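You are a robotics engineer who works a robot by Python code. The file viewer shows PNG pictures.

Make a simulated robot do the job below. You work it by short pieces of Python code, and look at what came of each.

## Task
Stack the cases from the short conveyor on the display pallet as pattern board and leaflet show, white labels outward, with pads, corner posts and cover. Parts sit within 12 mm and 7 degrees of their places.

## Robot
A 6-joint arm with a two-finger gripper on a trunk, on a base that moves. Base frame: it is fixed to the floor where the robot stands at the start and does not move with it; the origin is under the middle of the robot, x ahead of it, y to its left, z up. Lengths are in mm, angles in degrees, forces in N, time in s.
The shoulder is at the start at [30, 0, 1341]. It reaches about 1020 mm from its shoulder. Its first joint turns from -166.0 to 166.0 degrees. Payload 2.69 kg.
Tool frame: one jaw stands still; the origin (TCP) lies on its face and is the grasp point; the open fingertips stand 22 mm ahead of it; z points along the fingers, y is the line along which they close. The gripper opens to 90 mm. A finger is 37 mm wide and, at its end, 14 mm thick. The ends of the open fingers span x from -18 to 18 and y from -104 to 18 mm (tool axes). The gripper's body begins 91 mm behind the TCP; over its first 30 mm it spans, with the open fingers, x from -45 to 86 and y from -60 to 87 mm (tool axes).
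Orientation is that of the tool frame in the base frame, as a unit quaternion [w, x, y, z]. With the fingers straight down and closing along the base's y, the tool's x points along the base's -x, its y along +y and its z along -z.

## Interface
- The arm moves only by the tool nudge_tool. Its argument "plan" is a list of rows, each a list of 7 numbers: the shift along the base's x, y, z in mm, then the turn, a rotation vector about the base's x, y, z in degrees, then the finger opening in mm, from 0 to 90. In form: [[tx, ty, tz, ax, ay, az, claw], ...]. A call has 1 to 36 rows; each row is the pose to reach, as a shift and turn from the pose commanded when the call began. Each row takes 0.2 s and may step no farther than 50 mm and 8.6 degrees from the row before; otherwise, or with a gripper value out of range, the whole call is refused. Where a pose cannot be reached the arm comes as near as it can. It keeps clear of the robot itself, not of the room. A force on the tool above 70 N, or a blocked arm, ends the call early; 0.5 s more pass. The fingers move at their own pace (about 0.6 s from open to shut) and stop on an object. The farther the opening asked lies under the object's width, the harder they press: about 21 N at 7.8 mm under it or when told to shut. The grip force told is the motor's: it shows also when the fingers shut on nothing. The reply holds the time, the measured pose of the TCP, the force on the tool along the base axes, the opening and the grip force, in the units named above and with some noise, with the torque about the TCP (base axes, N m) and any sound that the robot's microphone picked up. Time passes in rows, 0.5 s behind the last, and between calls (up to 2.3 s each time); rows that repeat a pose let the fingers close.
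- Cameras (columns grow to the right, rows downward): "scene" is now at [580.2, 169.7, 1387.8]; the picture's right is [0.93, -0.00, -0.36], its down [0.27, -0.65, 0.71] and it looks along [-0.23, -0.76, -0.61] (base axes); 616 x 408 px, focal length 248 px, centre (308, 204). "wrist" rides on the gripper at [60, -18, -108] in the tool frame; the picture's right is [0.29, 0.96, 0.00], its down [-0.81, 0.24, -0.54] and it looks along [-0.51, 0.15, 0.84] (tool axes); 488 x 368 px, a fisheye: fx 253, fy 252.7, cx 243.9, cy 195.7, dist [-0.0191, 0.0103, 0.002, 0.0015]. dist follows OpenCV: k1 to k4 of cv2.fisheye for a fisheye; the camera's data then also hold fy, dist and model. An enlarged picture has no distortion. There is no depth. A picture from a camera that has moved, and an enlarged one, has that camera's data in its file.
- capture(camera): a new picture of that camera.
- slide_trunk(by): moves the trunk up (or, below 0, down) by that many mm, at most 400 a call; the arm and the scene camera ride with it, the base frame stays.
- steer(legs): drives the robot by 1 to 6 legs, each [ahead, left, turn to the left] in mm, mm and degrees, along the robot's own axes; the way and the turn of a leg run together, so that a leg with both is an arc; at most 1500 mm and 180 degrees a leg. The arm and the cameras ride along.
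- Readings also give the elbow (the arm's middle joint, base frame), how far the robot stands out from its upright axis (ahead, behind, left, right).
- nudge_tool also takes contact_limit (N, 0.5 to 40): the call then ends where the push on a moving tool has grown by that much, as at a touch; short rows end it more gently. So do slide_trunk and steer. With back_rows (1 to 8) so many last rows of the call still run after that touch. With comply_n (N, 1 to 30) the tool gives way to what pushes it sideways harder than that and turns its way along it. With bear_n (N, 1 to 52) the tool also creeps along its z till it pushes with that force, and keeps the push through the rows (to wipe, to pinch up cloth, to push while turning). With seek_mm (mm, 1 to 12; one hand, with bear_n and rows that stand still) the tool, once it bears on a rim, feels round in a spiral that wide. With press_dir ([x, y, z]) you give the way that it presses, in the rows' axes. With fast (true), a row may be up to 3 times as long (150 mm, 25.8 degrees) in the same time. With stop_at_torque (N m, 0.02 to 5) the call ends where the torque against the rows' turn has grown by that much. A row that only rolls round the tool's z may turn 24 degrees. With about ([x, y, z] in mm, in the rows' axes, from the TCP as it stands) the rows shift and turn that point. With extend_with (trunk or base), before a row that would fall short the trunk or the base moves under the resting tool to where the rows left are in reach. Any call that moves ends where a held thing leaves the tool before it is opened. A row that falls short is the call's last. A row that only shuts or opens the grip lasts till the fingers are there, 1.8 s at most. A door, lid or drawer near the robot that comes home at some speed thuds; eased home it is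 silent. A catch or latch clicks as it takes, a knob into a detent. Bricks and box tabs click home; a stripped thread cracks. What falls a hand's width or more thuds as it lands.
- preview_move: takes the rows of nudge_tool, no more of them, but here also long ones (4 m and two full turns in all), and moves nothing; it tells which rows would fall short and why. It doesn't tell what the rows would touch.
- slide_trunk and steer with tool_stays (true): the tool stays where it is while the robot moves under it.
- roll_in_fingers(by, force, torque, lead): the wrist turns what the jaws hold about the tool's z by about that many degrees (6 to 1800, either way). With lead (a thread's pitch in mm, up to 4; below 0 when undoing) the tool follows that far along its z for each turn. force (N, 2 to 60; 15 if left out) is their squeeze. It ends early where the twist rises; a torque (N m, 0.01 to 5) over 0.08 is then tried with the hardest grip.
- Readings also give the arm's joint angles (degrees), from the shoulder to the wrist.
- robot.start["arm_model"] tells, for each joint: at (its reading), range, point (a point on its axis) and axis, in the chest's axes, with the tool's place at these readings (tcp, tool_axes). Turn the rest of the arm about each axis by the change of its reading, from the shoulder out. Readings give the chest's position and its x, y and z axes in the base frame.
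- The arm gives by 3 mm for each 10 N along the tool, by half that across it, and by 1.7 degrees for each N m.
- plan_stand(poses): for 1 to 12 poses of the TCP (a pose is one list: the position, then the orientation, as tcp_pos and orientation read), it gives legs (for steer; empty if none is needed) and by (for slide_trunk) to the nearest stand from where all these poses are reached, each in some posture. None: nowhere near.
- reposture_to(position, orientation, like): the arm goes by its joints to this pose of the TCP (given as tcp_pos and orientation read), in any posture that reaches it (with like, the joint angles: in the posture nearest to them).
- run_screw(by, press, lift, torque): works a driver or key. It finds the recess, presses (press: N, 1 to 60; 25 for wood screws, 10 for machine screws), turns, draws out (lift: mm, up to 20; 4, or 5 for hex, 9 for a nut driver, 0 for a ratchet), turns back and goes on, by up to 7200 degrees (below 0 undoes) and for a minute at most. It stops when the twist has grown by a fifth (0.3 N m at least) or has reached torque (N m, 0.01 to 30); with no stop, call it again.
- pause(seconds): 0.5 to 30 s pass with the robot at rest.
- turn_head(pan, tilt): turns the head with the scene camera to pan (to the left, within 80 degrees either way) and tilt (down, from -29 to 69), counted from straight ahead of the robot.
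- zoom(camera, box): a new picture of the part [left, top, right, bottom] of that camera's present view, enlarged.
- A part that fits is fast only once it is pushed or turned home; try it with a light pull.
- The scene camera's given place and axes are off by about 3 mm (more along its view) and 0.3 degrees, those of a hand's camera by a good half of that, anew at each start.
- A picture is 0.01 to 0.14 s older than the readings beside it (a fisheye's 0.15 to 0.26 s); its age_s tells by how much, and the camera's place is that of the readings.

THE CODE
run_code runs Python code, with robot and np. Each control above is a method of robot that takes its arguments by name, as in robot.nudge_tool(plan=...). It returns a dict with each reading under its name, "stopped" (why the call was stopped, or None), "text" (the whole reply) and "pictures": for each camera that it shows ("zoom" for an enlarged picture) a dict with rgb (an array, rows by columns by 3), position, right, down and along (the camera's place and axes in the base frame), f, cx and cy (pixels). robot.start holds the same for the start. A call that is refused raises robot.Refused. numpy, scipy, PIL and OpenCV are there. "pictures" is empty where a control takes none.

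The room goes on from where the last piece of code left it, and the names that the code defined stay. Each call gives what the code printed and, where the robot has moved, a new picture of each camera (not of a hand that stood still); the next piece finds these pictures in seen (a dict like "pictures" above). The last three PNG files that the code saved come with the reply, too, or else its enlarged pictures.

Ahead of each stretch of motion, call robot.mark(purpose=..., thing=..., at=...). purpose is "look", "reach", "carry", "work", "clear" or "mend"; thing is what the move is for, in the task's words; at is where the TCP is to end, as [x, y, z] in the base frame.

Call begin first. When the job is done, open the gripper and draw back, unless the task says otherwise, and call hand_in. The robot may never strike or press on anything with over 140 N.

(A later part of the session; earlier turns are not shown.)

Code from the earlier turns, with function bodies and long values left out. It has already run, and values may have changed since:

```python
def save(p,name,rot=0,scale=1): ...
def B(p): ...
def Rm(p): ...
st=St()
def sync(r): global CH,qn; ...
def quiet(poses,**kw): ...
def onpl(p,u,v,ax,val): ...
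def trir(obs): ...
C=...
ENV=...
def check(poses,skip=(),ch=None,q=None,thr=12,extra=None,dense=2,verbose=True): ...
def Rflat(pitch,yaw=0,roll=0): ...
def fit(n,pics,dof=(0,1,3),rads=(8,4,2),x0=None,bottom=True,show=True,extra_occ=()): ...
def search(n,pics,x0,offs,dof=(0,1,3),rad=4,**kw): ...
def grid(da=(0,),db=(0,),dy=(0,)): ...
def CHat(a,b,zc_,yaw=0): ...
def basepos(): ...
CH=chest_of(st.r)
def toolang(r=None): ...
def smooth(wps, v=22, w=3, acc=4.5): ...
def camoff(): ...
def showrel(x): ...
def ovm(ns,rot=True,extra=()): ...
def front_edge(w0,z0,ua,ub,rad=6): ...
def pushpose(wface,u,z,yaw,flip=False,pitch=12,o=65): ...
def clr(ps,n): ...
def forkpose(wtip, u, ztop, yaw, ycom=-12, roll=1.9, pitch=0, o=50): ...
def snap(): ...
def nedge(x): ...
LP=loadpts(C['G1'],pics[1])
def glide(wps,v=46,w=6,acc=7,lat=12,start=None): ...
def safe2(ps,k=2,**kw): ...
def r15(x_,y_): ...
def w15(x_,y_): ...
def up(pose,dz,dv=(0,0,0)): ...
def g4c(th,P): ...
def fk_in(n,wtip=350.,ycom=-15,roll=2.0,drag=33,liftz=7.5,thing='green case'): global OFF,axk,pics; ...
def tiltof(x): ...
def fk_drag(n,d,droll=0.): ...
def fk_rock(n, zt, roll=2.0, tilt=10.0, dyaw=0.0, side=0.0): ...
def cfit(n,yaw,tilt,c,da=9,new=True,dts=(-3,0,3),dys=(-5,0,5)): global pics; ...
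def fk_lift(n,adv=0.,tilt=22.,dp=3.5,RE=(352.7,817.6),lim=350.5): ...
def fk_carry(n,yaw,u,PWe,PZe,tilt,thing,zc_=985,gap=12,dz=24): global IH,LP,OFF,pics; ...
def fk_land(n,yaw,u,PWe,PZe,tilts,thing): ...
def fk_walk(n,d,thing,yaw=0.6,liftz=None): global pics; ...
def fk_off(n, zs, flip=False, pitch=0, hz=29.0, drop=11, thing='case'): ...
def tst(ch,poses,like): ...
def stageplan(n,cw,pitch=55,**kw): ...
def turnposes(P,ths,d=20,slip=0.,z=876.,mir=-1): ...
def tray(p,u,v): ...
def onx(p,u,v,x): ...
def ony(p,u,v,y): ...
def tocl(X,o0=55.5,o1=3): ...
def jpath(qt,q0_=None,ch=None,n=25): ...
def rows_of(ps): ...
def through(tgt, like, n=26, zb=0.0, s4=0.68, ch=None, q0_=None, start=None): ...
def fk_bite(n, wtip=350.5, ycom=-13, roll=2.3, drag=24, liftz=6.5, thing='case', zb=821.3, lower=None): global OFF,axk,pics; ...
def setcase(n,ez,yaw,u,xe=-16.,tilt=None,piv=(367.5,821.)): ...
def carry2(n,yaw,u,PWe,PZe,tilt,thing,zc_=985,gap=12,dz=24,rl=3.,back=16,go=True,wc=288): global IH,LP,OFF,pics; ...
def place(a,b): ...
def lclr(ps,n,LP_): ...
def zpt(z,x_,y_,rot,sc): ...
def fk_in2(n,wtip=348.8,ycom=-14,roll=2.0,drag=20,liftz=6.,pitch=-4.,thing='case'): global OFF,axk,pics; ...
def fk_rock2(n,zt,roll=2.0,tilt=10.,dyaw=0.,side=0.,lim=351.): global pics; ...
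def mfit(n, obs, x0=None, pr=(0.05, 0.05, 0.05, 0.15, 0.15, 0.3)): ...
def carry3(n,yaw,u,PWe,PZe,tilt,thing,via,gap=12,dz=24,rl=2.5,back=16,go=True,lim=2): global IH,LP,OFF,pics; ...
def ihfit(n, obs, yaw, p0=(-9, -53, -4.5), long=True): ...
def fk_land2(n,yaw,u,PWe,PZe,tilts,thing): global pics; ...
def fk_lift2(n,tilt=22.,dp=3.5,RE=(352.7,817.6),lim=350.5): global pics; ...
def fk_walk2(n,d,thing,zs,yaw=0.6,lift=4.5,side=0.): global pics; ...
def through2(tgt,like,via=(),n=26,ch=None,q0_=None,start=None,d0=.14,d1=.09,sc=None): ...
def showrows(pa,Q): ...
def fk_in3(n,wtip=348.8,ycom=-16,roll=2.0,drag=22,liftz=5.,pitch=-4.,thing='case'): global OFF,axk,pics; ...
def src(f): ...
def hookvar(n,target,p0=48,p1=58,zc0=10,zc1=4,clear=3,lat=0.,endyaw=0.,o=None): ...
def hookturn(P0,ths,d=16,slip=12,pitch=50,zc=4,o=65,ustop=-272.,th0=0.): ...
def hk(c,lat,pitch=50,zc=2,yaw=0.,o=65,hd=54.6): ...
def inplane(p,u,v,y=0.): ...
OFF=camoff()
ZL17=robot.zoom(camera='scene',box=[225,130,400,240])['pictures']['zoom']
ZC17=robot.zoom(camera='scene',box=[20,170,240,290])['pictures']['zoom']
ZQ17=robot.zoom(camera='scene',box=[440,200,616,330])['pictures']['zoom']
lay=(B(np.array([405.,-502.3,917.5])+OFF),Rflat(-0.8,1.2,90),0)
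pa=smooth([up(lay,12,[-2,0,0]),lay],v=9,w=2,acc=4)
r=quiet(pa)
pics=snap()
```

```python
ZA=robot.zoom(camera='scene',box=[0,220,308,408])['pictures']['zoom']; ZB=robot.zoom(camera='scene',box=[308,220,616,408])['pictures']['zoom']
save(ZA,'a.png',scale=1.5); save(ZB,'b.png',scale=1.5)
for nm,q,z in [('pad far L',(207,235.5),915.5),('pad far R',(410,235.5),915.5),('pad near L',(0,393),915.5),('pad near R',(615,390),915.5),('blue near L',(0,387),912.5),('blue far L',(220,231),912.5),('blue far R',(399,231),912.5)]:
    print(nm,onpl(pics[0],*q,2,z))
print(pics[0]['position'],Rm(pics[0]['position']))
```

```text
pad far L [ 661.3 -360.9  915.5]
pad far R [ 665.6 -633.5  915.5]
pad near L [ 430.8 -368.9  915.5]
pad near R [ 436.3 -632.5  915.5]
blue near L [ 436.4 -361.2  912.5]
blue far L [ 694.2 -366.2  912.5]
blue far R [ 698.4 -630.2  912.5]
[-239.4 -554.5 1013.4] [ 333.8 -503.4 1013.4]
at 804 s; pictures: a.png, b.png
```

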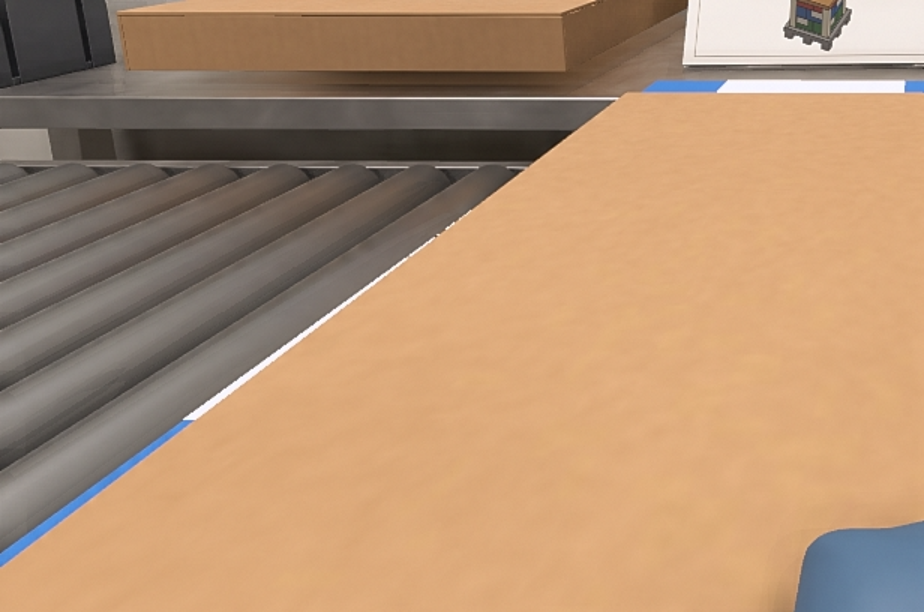

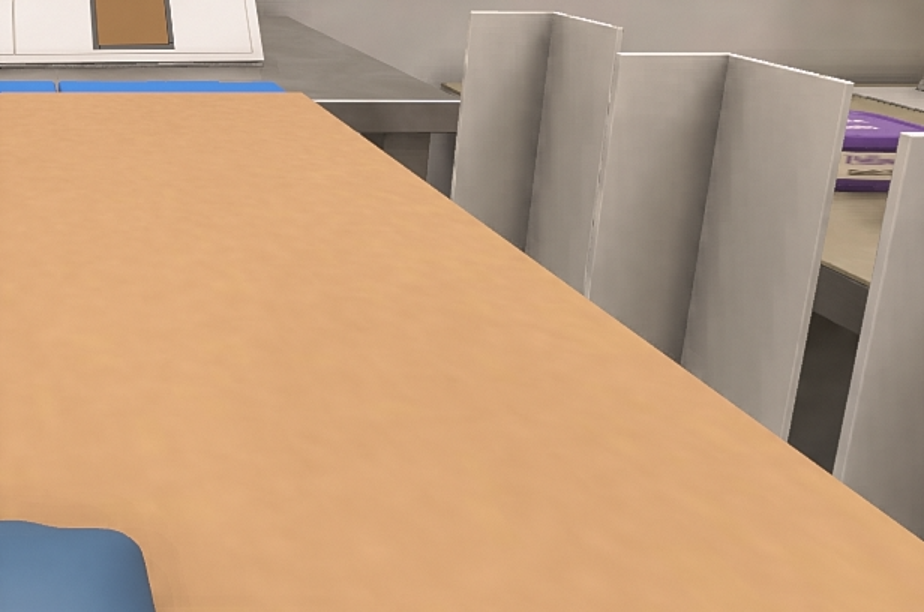

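```python
cur=(st.p,st.R,st.o)
p0=[(cur[0]+B([0,0,2.5]),cur[1],11)]*2
OFF=np.array([2.7,1.,2.5])
pp=pushpose(388,-504,914.,0.6,pitch=0,o=45)
w1=(cur[0]+B([-30,0,3]),cur[1],11); w2=(cur[0]+B([-50,0,3]),Rflat(0,1.5,70),20); w3=up((pp[0],Rflat(0,2.5,20),40),0,[-10,0,0])
p1=glide([w1,w2,w3,pp],start=p0[-1],v=30,w=8,acc=7)
ENV['pad2']=(np.array([531.,-499.2,914,0.9,0,0]),np.array([270,270,3.]))
check(p0+p1,thr=12); print(clr(p0+p1,'pad2'))
robot.mark(purpose='clear',thing='second pad',at=list(map(float,pp[0]))); r=quiet(p0+p1)
pics=snap(); OFF=camoff(); print(OFF,toolang()); ovm(['B2','B4'],extra=[ENV['pad2']])
```

```text
rows 19 ikerr 0.0 jmargin 44 minJ5 58 maxdq 8 qend [ 31.  45.   0. 101. -40. -63.  21.] near {'pad2': (-1.3, 'mov', 3), 'B2': (5.1, 'mov', 0)}
[0, 0, 0, 0, 4, 5, 12, 17, 20, 21, 21, 21, 20, 19, 17, 14, 11, 9, 9]
tcp [ 364.2 -479.5  914.9] cmd [ 365.8 -479.3  916.5] F [0.3 1.  1.1] T [-25. -20.   0.] o 44.9 g 0.1 
[2.4 0.4 1. ] [3.3 0.  0.4]
at 808 s; pictures: scene, wrist, a.png, b.png
```

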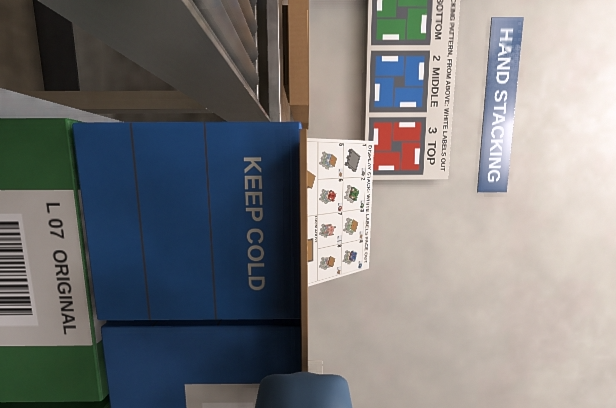

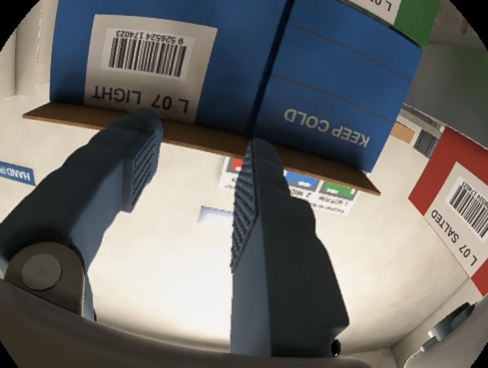

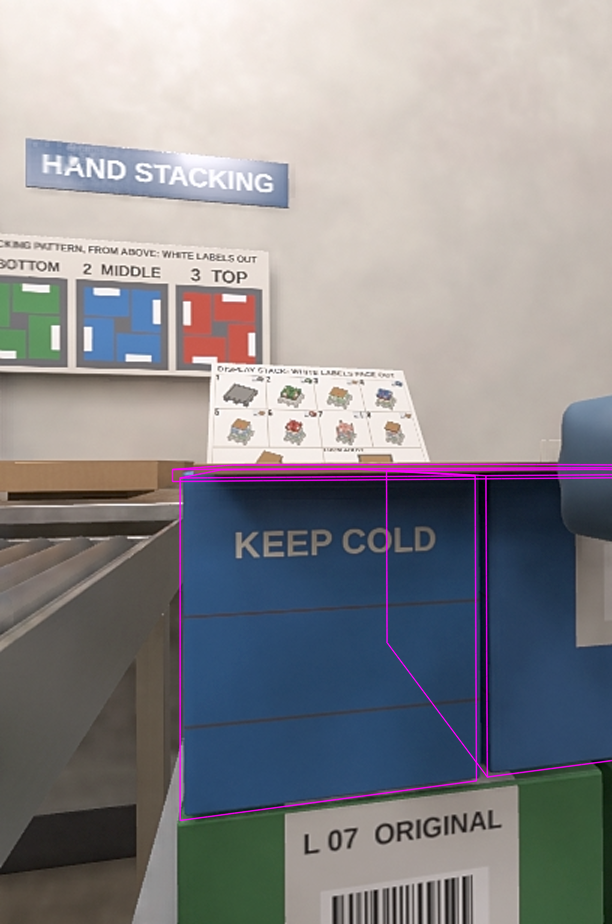

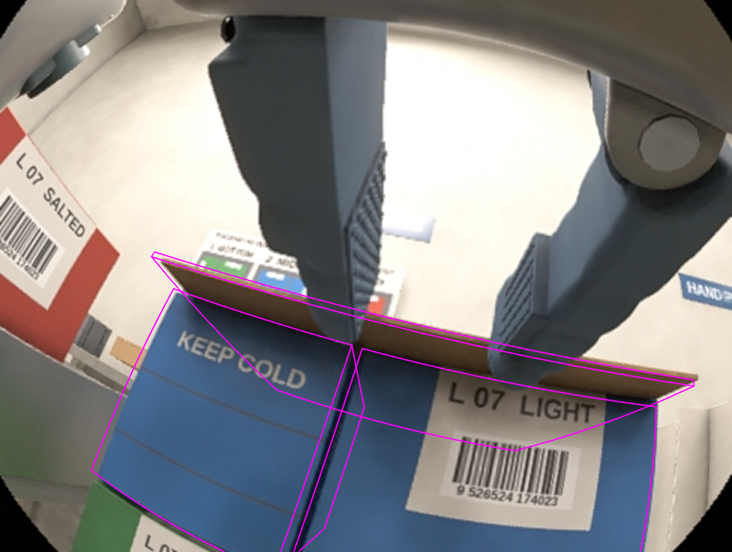

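```python
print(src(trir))
print(trir([(pics[0],303,128.6),(pics[1],380.5,193.5)]))
for z in (913,914.5,916): print(z,onpl(pics[1],380.5,193.5,2,z),onpl(pics[1],23,115,2,z))
for n in ['B4','B2']:
    old=C[n].copy(); x=fit(n,pics,dof=(0,1,2,3),rads=(6,3,2)); C[n]=old
z=robot.zoom(camera='scene',box=[260,90,360,160])['pictures']['zoom']; save(z,'a.png',rot=90)
```

```text
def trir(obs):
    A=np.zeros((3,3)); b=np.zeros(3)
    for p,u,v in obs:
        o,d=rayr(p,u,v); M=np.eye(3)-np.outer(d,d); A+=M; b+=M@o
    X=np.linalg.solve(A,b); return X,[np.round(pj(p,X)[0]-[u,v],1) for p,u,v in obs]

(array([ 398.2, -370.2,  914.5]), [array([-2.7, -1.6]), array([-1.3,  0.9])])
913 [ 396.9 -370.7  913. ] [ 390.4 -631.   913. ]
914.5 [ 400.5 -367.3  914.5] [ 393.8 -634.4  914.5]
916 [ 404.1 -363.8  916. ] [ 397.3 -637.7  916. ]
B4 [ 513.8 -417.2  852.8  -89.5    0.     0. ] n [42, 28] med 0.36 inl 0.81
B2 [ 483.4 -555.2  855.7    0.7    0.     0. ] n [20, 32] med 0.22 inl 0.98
at 808 s; pictures: a.png
```

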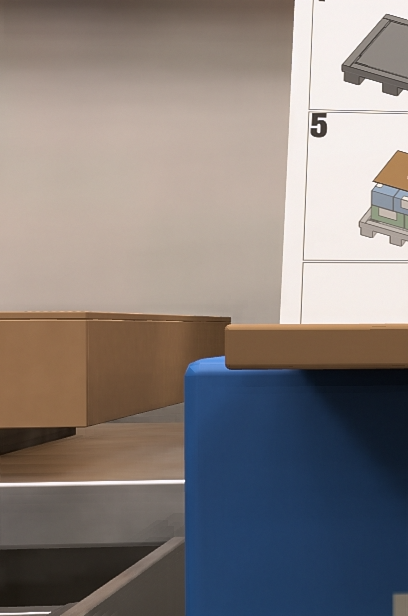

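```python
p1=pushpose(394,-504,914.,0.6,pitch=0,o=45); p2=pushpose(429.5,-500.5,914.,0.6,pitch=0,o=45)
pa=smooth([p1,p2],v=7,acc=3)
robot.mark(purpose='work',thing='push the second pad flush',at=list(map(float,p2[0]))); r=quiet(pa,contact_limit=3.0)
pics=snap(); OFF=camoff(); print(OFF,toolang())
ENV['pad2']=(np.array([564.5,-498,914,0.6,0,0]),np.array([270,270,3.])); ovm(['B2','B4'],extra=[ENV['pad2']])
```

```text
tcp [ 406.2 -475.5  913.1] cmd [ 407.  -476.4  915. ] F [-0.3 -0.4 -0.2] T [-28.  -6.  10.] o 44.9 g 0.1 
[ 2.5 -1.   1.3] [3.3 0.  0.4]
at 810 s; pictures: scene, wrist, a.png, b.png
```

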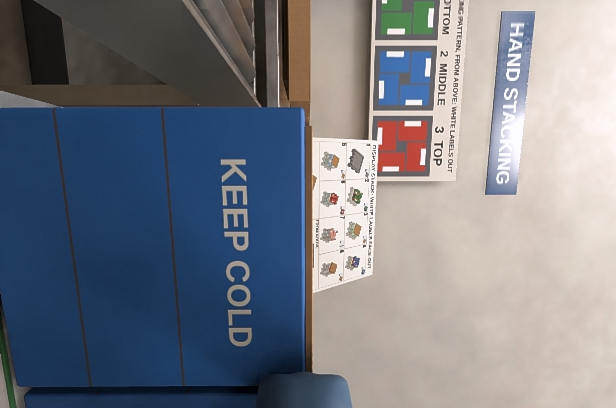

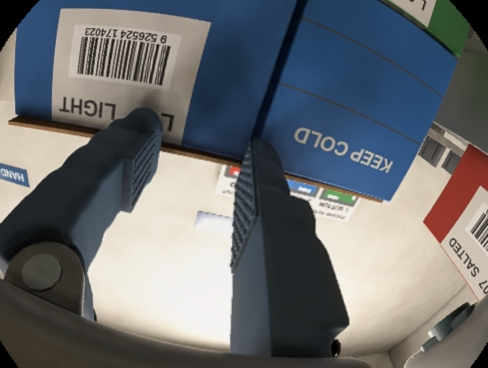

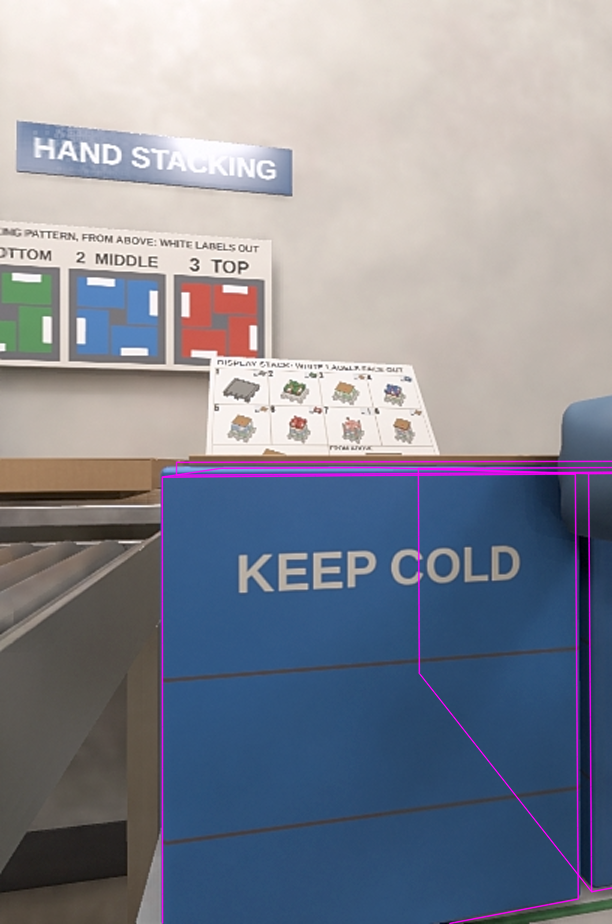

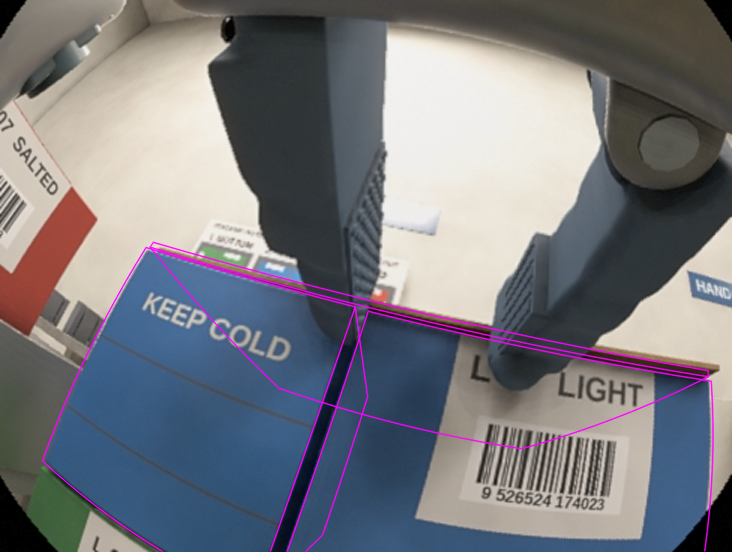

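```python
ENV['pad2']=(np.array([564.,-500.5,914.5,0.6,0,0]),np.array([270,270,3.])); del ENV['pads']
ENV['pegs']=(np.array([895.,290,899,0,0,0]),np.array([100,170,76.]))
OFF=np.array([1.1,1.,0.])
cur=(st.p,st.R,st.o); x=C['R2']
pre=forkpose(314,x[1],812,5.3,ycom=3,roll=3.8)
pa=glide([up(cur,0,[-40,0,0]),(B([275,-420,880]),Rflat(0,3.5,1),48),(B([240,-250,812]),Rflat(0,4.5,2.5),50),up(pre,0,[-35,-45,0]),pre],v=46,acc=8,lat=14)
check(pa,thr=25); print(clr(pa,'R3'))
```

```text
rows 19 ikerr 0.0 jmargin 12 minJ5 59 maxdq 7 qend [-18.  52.   0. 123.  11. -85.   3.] near {'pad2': (-0.5, 'mov', 0), 'B2': (2.8, 'fix', 0), 'R2': (16.3, 'fix', 18), 'B4': (2.1, 'fix', 0), 'R3': (12.4, 'mov', 15)}
[81, 85, 88, 78, 71, 79, 96, 109, 83, 48, 32, 31, 31, 26, 15, 17, 30, 37, 40]
at 810 s; pictures: none, as the robot has not moved
```

```python
pa=glide([up(cur,0,[-40,0,0]),(B([275,-420,880]),Rflat(0,3.5,1),48),(B([232,-250,812]),Rflat(0,4.5,2.5),50),up(pre,0,[-48,-32,0]),pre],v=46,acc=8,lat=14)
safe2(pa,2,thr=25); print(clr(pa,'R3'))
robot.mark(purpose='reach',thing='red case at the rail',at=list(map(float,pre[0]))); r=quiet(pa)
pics=snap(); OFF=camoff(); print(OFF,toolang())
x=search('R2',pics,C['R2']+[0,0,3,0,0,0],grid((-6,-3,0,3),(-4,0,4),(-2,0,2)),dof=(0,1,2,3)); ovm(['R1','R2','R3'])
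```

```text
rows 18 ikerr 0.0 jmargin 11 minJ5 62 maxdq 7 qend [-18.  52.   0. 123.  11. -85.   3.] near {'R2': (16.3, 'fix', 17)}
[80, 85, 88, 79, 72, 77, 93, 108, 90, 57, 39, 39, 42, 41, 35, 27, 29, 35, 38, 40]
tcp [290.2 -57.3 793.9] cmd [291.2 -57.6 795.1] F [-0.1  1.1  0.5] T [-14.  -3. -10.] o 49.2 g 0.0 
[2.  0.6 0.9] [ 5.5 -0.   3.7]
R2 [384.5 -52.1 879.4 182.6   0.    0. ] n [28, 24] med 0.17 inl 1.0
at 815 s; pictures: scene, wrist, a.png, b.png
```

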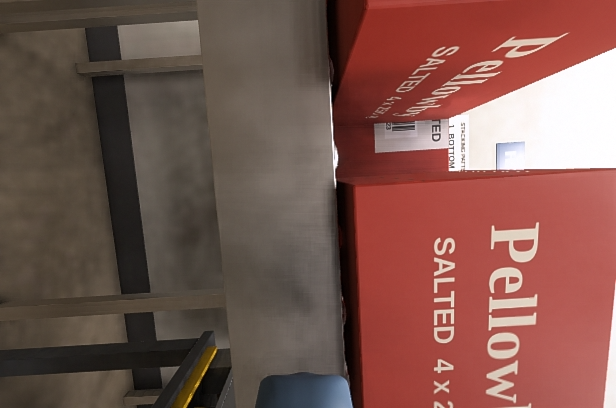

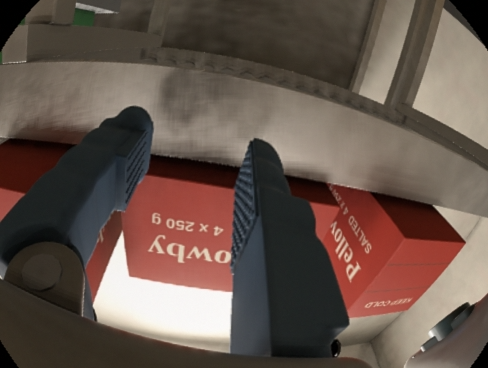

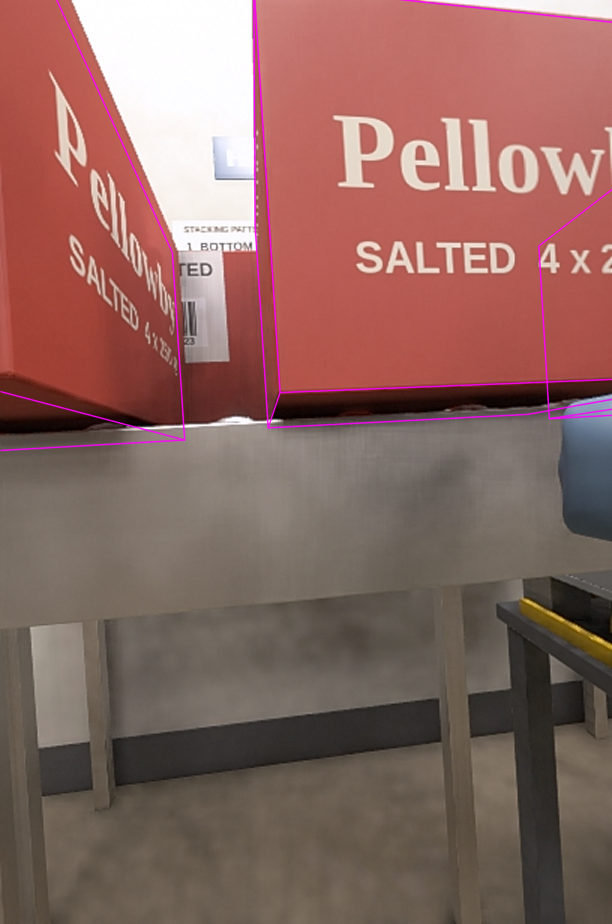

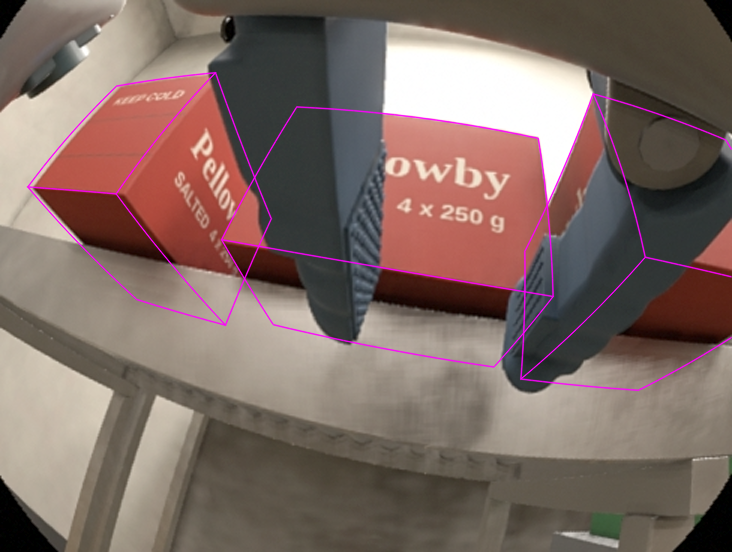

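```python
K={}
for nm,u_,w_,z_,pt in [('K',-40,322,800,-25.5),('K2',-40,300,850,-25.5),('L',150,325,805,-25.5),('L2',150,300,850,-25.5),('R',-198,325,805,-25.5),('R2',-198,300,850,-25.5),('Rin',-198,262,795,0),('c',-300,230,930,-24),('dl',-540,400,905,-24)]:
    K[nm]=(B([w_,u_,z_]),Rflat(pt,3,2),50)
bp=basepos(); print(bp)
print(tst(CH,K,[[-18,52,0,123,11,-85,3]]))
print(tst(CHat(bp[0],bp[1],932,bp[2]),K,[[-18,52,0,123,11,-85,3]]))
```

```text
[-374.9 -198.    -1.6]
K:[-19, 68, 105, 14, -109, 0] K2:[-20, 60, 113, 15, -109, 0] L:[-37, 71, 88, 30, -98, -9] L2:[-39, 64, 96, 32, -99, -9] R:[1, 67, 109, -5, -111, 2] R2:[1, 60, 117, -5, -112, 2] Rin:[1, 51, 131, -5, -92, 2] c:[17, 45, 132, -21, -111, 3] dl:[33, 64, 79, -34, -84, 23]
K:[-20, 66, 106, 14, -108, 0] K2:[-21, 58, 114, 15, -108, 0] L:[-38, 70, 89, 30, -97, -10] L2:[-40, 63, 97, 32, -98, -10] R:[0, 65, 110, -4, -110, 2] R2:[0, 58, 118, -4, -111, 2] Rin:[0, 49, 131, -5, -90, 2] c:[16, 43, 132, -20, -110, 4] dl:[32, 63, 81, -33, -83, 23]
at 815 s; pictures: none, as the robot has not moved
```

```python
x=fk_in2('R2',wtip=349.3,ycom=3,roll=3.8,drag=11,liftz=3.5,pitch=0,thing='red case'); ovm(['R1','R2','R3'])
```

```text
tcp [325.6 -59.6 796.1] cmd [327.5 -59.8 798.6] F [-1.  -0.3 -0.5] T [  5.   8. -20.] o 49.2 g 0.1 
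tcp [316.7 -59.9 807.1] cmd [316.  -60.3 808.6] F [ 2.7 -0.7 -5.7] T [-69. 188. -70.] o 49.2 g 0.0 
Fz -5.7 y 12 z 33 [5.3 0.2 3.7]
R2 [ 377.2  -51.2  880.5 -178.    -0.8   -0.2] n [15, 27] med 0.24 inl 0.94
  near edge at mov [-19.8   3.5] at fix [-15.8   7.2] centre [-73.5   8.5  62.3] camoff [0.6 0.4 1.8]
bottom centre w 376.4
at 818 s; pictures: scene, wrist, a.png, b.png
```

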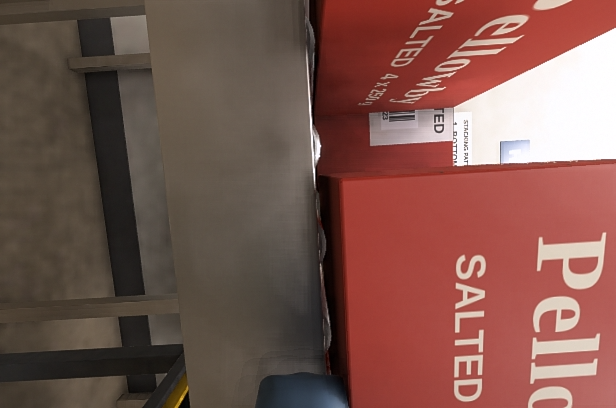

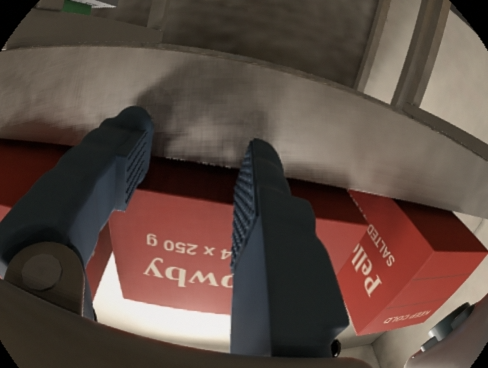

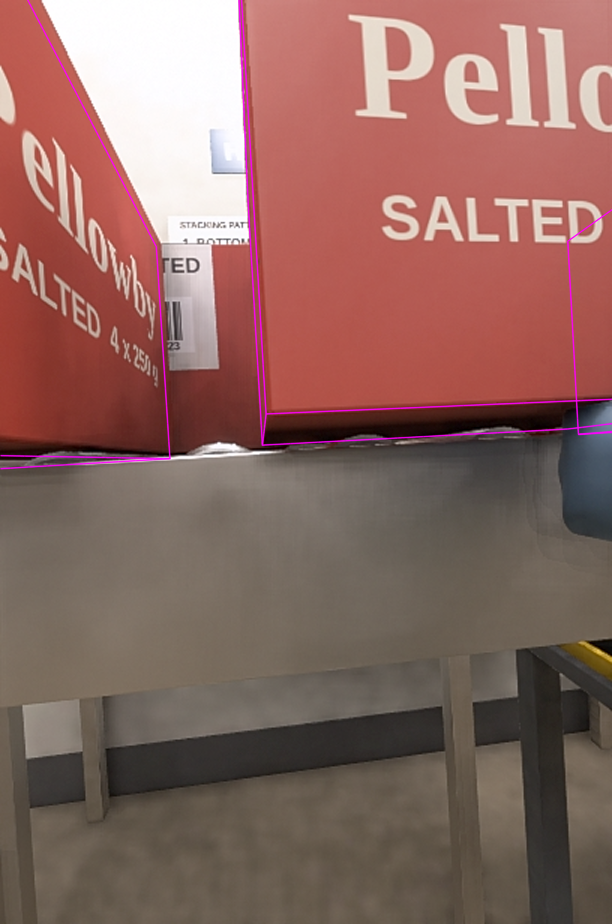

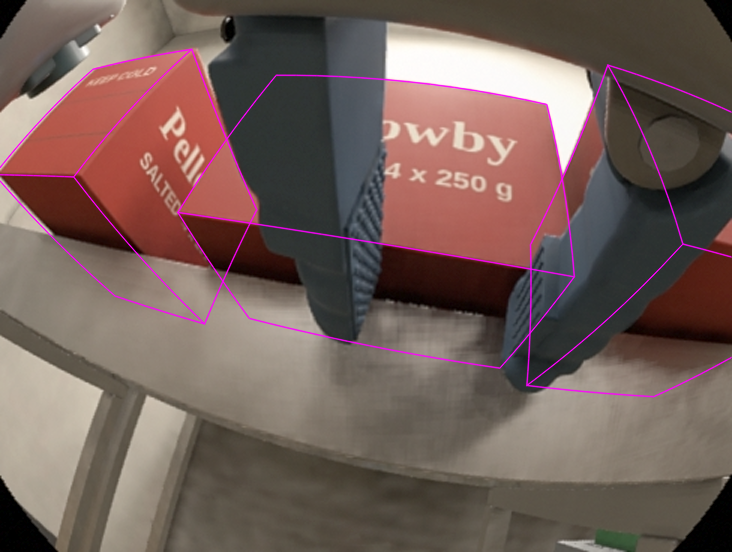

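```python
x=fk_bite('R2',wtip=350.,ycom=-13,roll=2.3,drag=32,liftz=3.8,zb=821.6,thing='red case'); ovm(['R1','R2','R3'])
```

```text
tcp [294.9 -42.7 806.9] cmd [295.6 -43.3 809.5] F [ 1.7  2.5 -5.9] T [140. 160.  80.] o 49.2 g 0.0 
Fz -5.9 y -24 z 27 [5.  0.3 2.6]
R2 [ 353.3  -53.4  879.7 -179.7   -1.    -0.1] n [58, 25] med 0.16 inl 1.0
  near edge at mov [-18.7  -1.4] at fix [-16.    3.7] centre [-74.3 -11.2  57.5] camoff [1.1 0.7 3.4]
bottom centre w 352.3
at 822 s; pictures: scene, wrist, a.png, b.png
```

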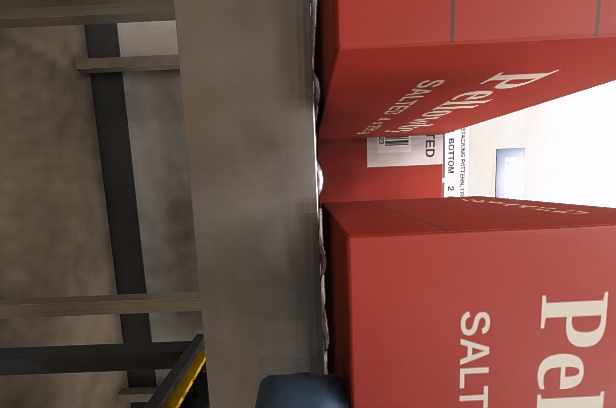

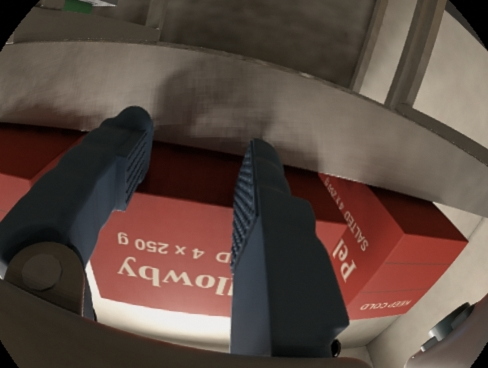

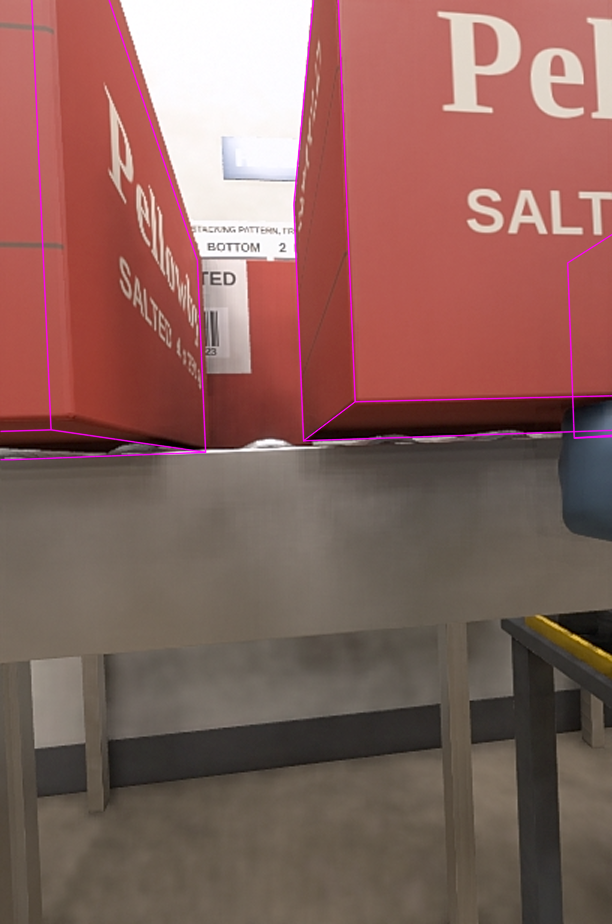

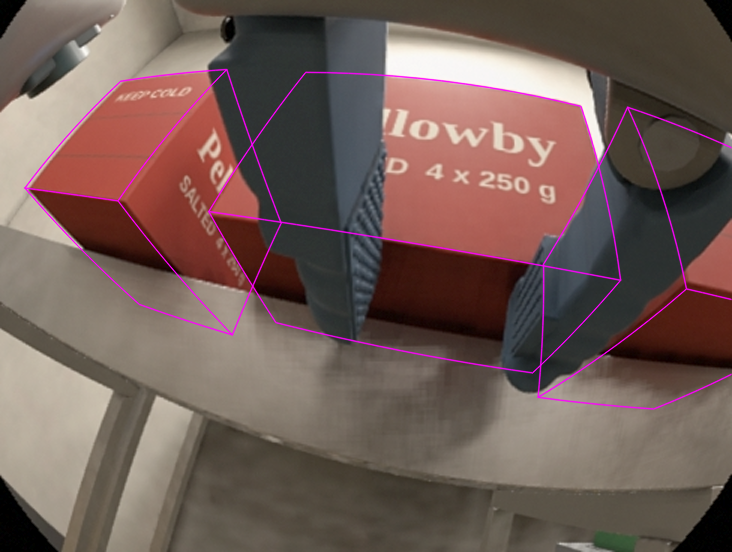

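```python
x=fk_rock2('R2',-21,dyaw=-2.0); x=fit('R2',pics,dof=(0,1,2,3,4,5),rads=(6,3,2)); showrel(x); print(tiltof(x)); ovm(['R1','R2','R3'])
```

```text
adv 24.7 lead 347.7
tcp [321.9 -44.5 797.2] cmd [322.2 -43.4 799. ] F [-1.3  1.2 -3.8] T [   7. -100.  -20.] o 49.2 g 0.1 
Fz -3.8 y -2 z -26 [ 2.9 -5.2  1.1]
edge [-16.25, -16.25] expected -21.0
N [301.7 -38.6 812.2] tilt 7.6 [ 348.2  -53.4  877.2 -179.7    7.6    0. ]
  near edge at mov [-17.5 -19.1] at fix [-16.  -16.2] centre [-76.8  -9.   35.2] camoff [2.5 1.  1.3]
R2 [ 347.8  -52.5  878.2 -174.8    8.8    0.7] n [40, 17] med 0.15 inl 1.0
  near edge at mov [-17.6 -14.2] at fix [-15.9 -16.6] centre [-77.8  -8.1  35. ] camoff [2.5 1.  1.3]
8.81598652967909
at 825 s; pictures: scene, wrist, a.png, b.png
```

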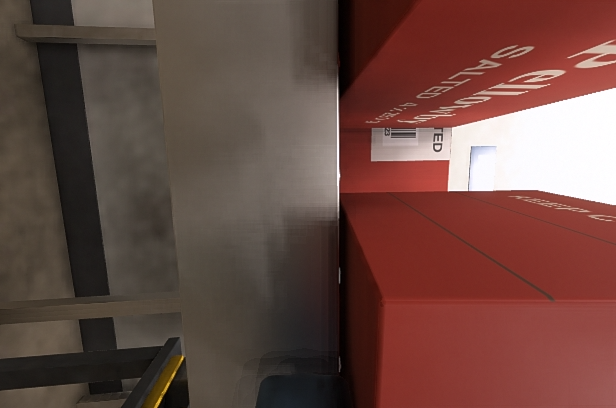

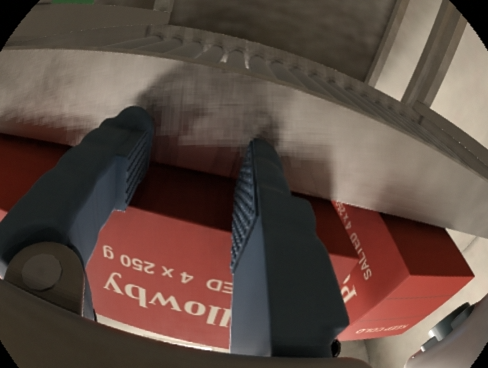

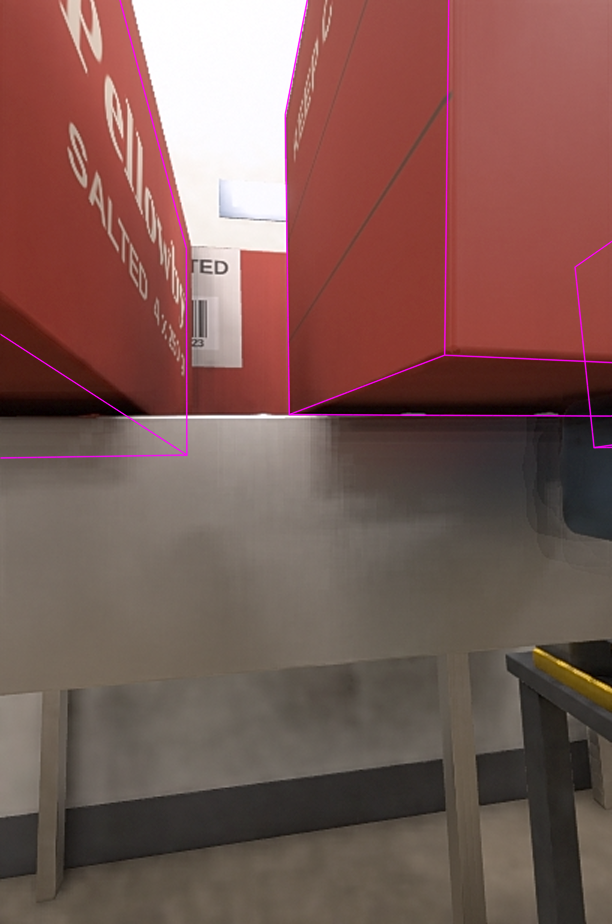

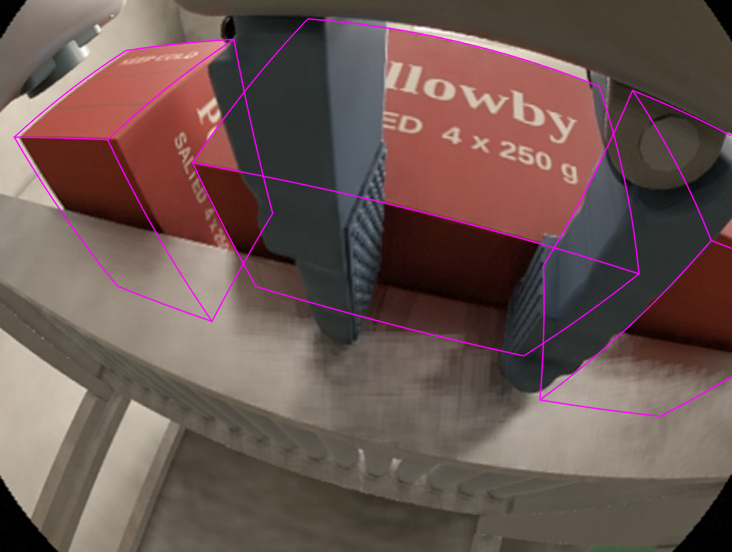

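```python
robot.mark(purpose='carry',thing='red case',at=list(map(float,B([400,-540,905]))))
x=fk_lift2('R2',tilt=22.5); x=fit('R2',pics,dof=(0,1,2,3,4,5),rads=(8,4,2)); showrel(x); print(tiltof(x)); ovm(['R1','R2','R3'])
```

```text
shift [ -3.5   0.  -17.2]
rows 13 ikerr 0.0 jmargin 3 minJ5 88 maxdq 3 qend [ -19.   67.    0.  107.   14. -112.   -1.] near {}
tcp [310.9 -44.  803.3] cmd [311.8 -43.4 806.6] F [  0.1   0.3 -10.7] T [ 56. -60.  10.] o 49.2 g 0.1 
Fz -10.7 y -5 z -6 [  3.3 -26.6   0.1]
edge [-20.051935027348108, -19.801935027348108]
N [283.7 -38.  808.3] tilt 26.4 [ 308.1  -52.4  884.8 -174.8   26.4    0. ]
  near edge at mov [-15.1 -17.7] at fix [-16.  -19.6] centre [-73.6  -8.6  35.9] camoff [2.9 0.2 3.7]
R2 [ 307.4  -50.4  885.6 -174.3   26.5    3.5] n [46, 39] med 0.08 inl 1.0
  near edge at mov [-18.7 -17.3] at fix [-15.9 -19.7] centre [-74.6  -6.6  35.7] camoff [2.9 0.2 3.7]
26.710260577940627
at 828 s; pictures: scene, wrist, a.png, b.png
```

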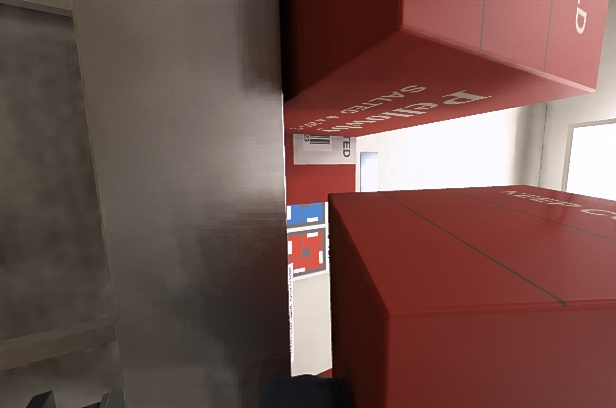

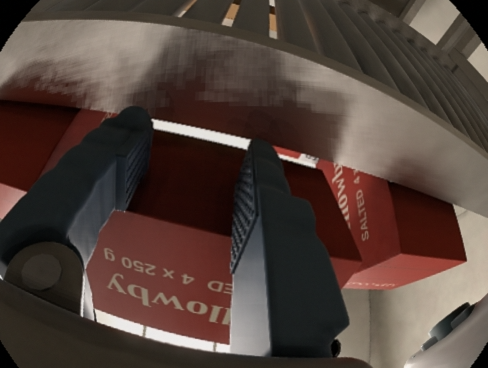

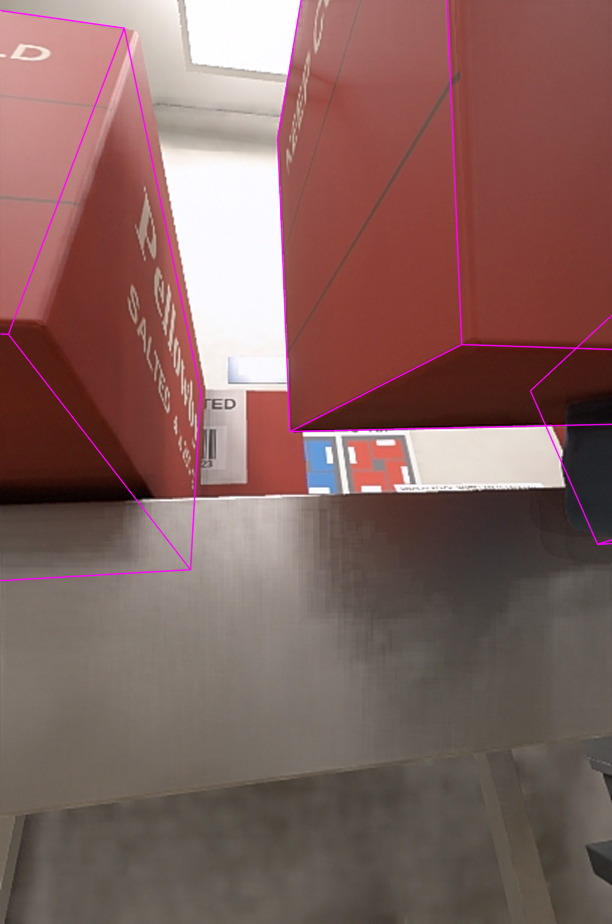

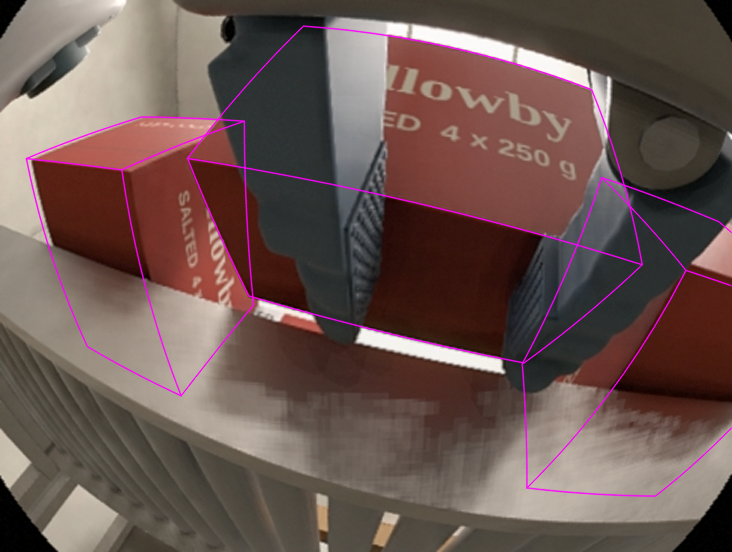

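```python
print(place(84.7,-57.3),place(57.3,84.7),place(-57.3,-84.7),place(-84.7,57.3))
via=[(272,-70,915),(262,-190,962),(285,-380,968),(350,20,950)]
pa=carry3('R2',180.6,-555.5,429,916.5,22,'red case',via,go=False)
def lcl(ps,n): return lclr(ps,n,LP)
print(clr(pa,'R3')); print(lcl(pa,'R3')); print(lcl(pa,'R1'))
```

```text
[ 655.6 -554.2] [ 626.7 -412.5] [ 513.9 -583.1] [ 485.  -441.4]
[ 392.6 -543.3  909.5]
rows 22 ikerr 0.0 jmargin 3 minJ5 83 maxdq 7 qend [ 32.  61.   0.  84. -29. -83.  21.] near {'conv': (12.3, 'mov', 0), 'pad2': (12.8, 'fix', 21), 'B2': (10.9, 'fix', 21), 'R3': (0.8, 'mov', 7)}
[53, 52, 49, 43, 36, 27, 9, 5, 11, 15, 21, 28, 55, 46, 49, 78, 107, 118, 126, 131, 131, 131]
[23.2, 22.7, 21.3, 15.4, 7.3, 3.8, 20.6, 35.8, 47.1, 52.9, 56.5, 59.6, 61.9, 74.6, 105.3, 140.1, 168.8, 186.5, 196.1, 201.5, 204.0, 204.7]
[48.6, 50.8, 55.3, 62.8, 72.7, 85.8, 111.1, 147.3, 190.9, 235.3, 279.6, 323.9, 367.1, 409.2, 451.4, 490.7, 520.8, 538.9, 548.9, 554.2, 556.4, 557.0]
at 828 s; pictures: none, as the robot has not moved
```

```python
via=[(280,-48,905),(268,-80,968),(268,-190,988),(292,-380,982),(350,20,955)]
pa=carry3('R2',180.6,-555.5,429,916.5,22,'red case',via,go=False)
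print(clr(pa,'R3')); print(lcl(pa,'R3')); print(lcl(pa,'R1')); print(lcl(pa,'posts'))
```

```text
[ 392.6 -543.3  909.5]
rows 24 ikerr 0.0 jmargin 3 minJ5 83 maxdq 7 qend [ 32.  61.   0.  84. -29. -83.  21.] near {'conv': (12.3, 'mov', 0), 'pad2': (12.6, 'fix', 22), 'B2': (10.9, 'fix', 23), 'R3': (17.3, 'load', 5)}
[52, 50, 48, 47, 49, 43, 32, 23, 24, 31, 34, 35, 38, 41, 47, 38, 48, 81, 109, 119, 127, 131, 131, 131]
[22.8, 21.5, 20.3, 19.4, 18.8, 18.5, 39.8, 55.5, 63.9, 70.5, 74.7, 76.1, 75.0, 72.8, 69.1, 82.2, 111.9, 145.5, 172.8, 188.5, 197.1, 202.0, 204.1, 204.7]
[49.0, 52.0, 56.3, 58.9, 60.1, 70.5, 92.5, 113.3, 137.5, 168.4, 205.4, 246.5, 288.3, 330.4, 372.3, 413.9, 455.7, 494.5, 523.9, 540.6, 549.9, 554.6, 556.6, 557.0]
[566.8, 564.8, 562.3, 560.5, 558.6, 550.6, 539.4, 525.0, 502.2, 470.5, 430.8, 386.3, 341.6, 296.9, 252.3, 208.3, 164.7, 124.8, 94.9, 78.0, 68.4, 63.9, 62.5, 62.2]
at 828 s; pictures: none, as the robot has not moved
```

```python
x=carry3('R2',180.6,-555.5,429,916.5,22,'red case',via); print(tiltof(x),OFF); ovm(['R2','B2','B4'],extra=[ENV['pad2']]); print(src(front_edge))
```

```text
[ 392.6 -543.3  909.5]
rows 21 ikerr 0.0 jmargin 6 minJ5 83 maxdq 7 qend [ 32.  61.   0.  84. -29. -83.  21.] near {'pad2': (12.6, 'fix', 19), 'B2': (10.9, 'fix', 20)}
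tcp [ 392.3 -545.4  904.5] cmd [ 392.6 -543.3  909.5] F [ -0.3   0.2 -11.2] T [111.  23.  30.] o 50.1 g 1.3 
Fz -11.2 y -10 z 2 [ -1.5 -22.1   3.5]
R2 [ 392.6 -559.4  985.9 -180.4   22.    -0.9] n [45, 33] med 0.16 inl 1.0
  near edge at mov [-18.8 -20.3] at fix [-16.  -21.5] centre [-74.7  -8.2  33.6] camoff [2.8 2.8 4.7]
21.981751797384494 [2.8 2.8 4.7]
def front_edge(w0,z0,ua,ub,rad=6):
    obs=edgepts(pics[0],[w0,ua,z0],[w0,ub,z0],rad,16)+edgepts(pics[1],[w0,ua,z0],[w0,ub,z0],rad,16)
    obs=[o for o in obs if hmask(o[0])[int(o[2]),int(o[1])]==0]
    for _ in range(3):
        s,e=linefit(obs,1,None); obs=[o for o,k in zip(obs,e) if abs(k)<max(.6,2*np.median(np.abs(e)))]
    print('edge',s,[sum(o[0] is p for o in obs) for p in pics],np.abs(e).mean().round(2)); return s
at 833 s; pictures: scene, wrist, a.png, b.png
```

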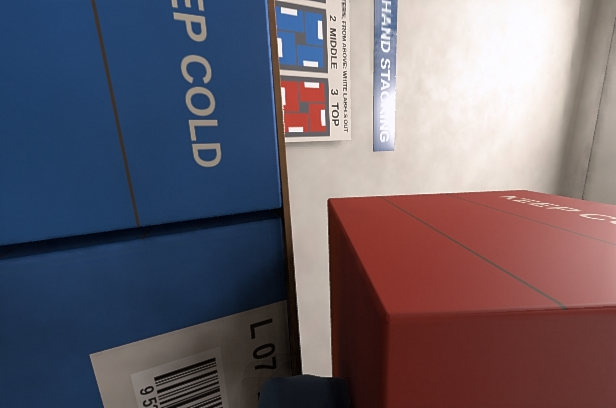

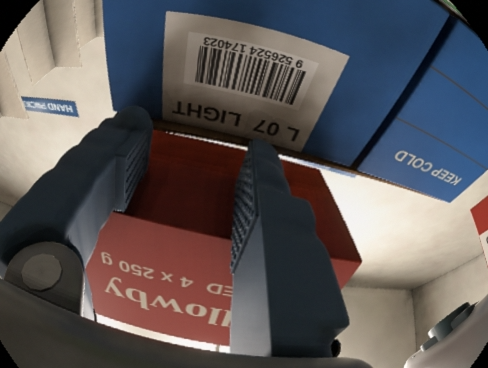

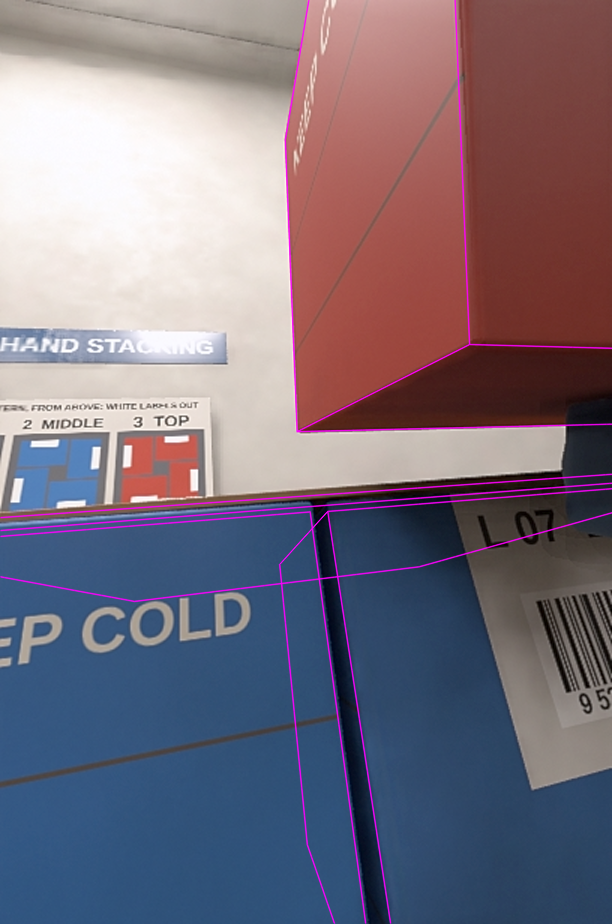

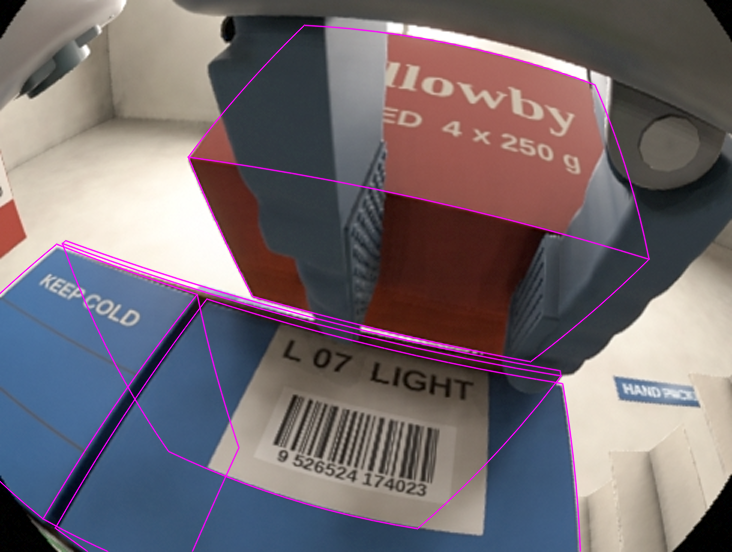

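```python
try:
    s=front_edge(428.5,917.3,-630,-440,rad=3)
except Exception as e: print(e)
for n in ['B2','B4']:
    old=C[n].copy(); x=fit(n,pics,dof=(0,1,2,3),rads=(6,3,2)); C[n]=old
z=robot.zoom(camera='scene',box=[250,290,370,380])['pictures']['zoom']; save(z,'a.png',rot=90,scale=1.3)
print(onpl(pics[0],297.5,340,0,428.5),onpl(pics[0],283,100,0,429))
```

```text
edge [432.9 919.1] [9, 1] 0.11
B2 [ 488.6 -556.7  852.2    1.2    0.     0. ] n [19, 50] med 0.18 inl 0.89
B4 [ 513.4 -415.8  857.2  -89.6    0.     0. ] n [19, 17] med 0.04 inl 1.0
[ 428.5 -533.   917.2] [ 429.  -429.8  918.3]
at 833 s; pictures: a.png
```

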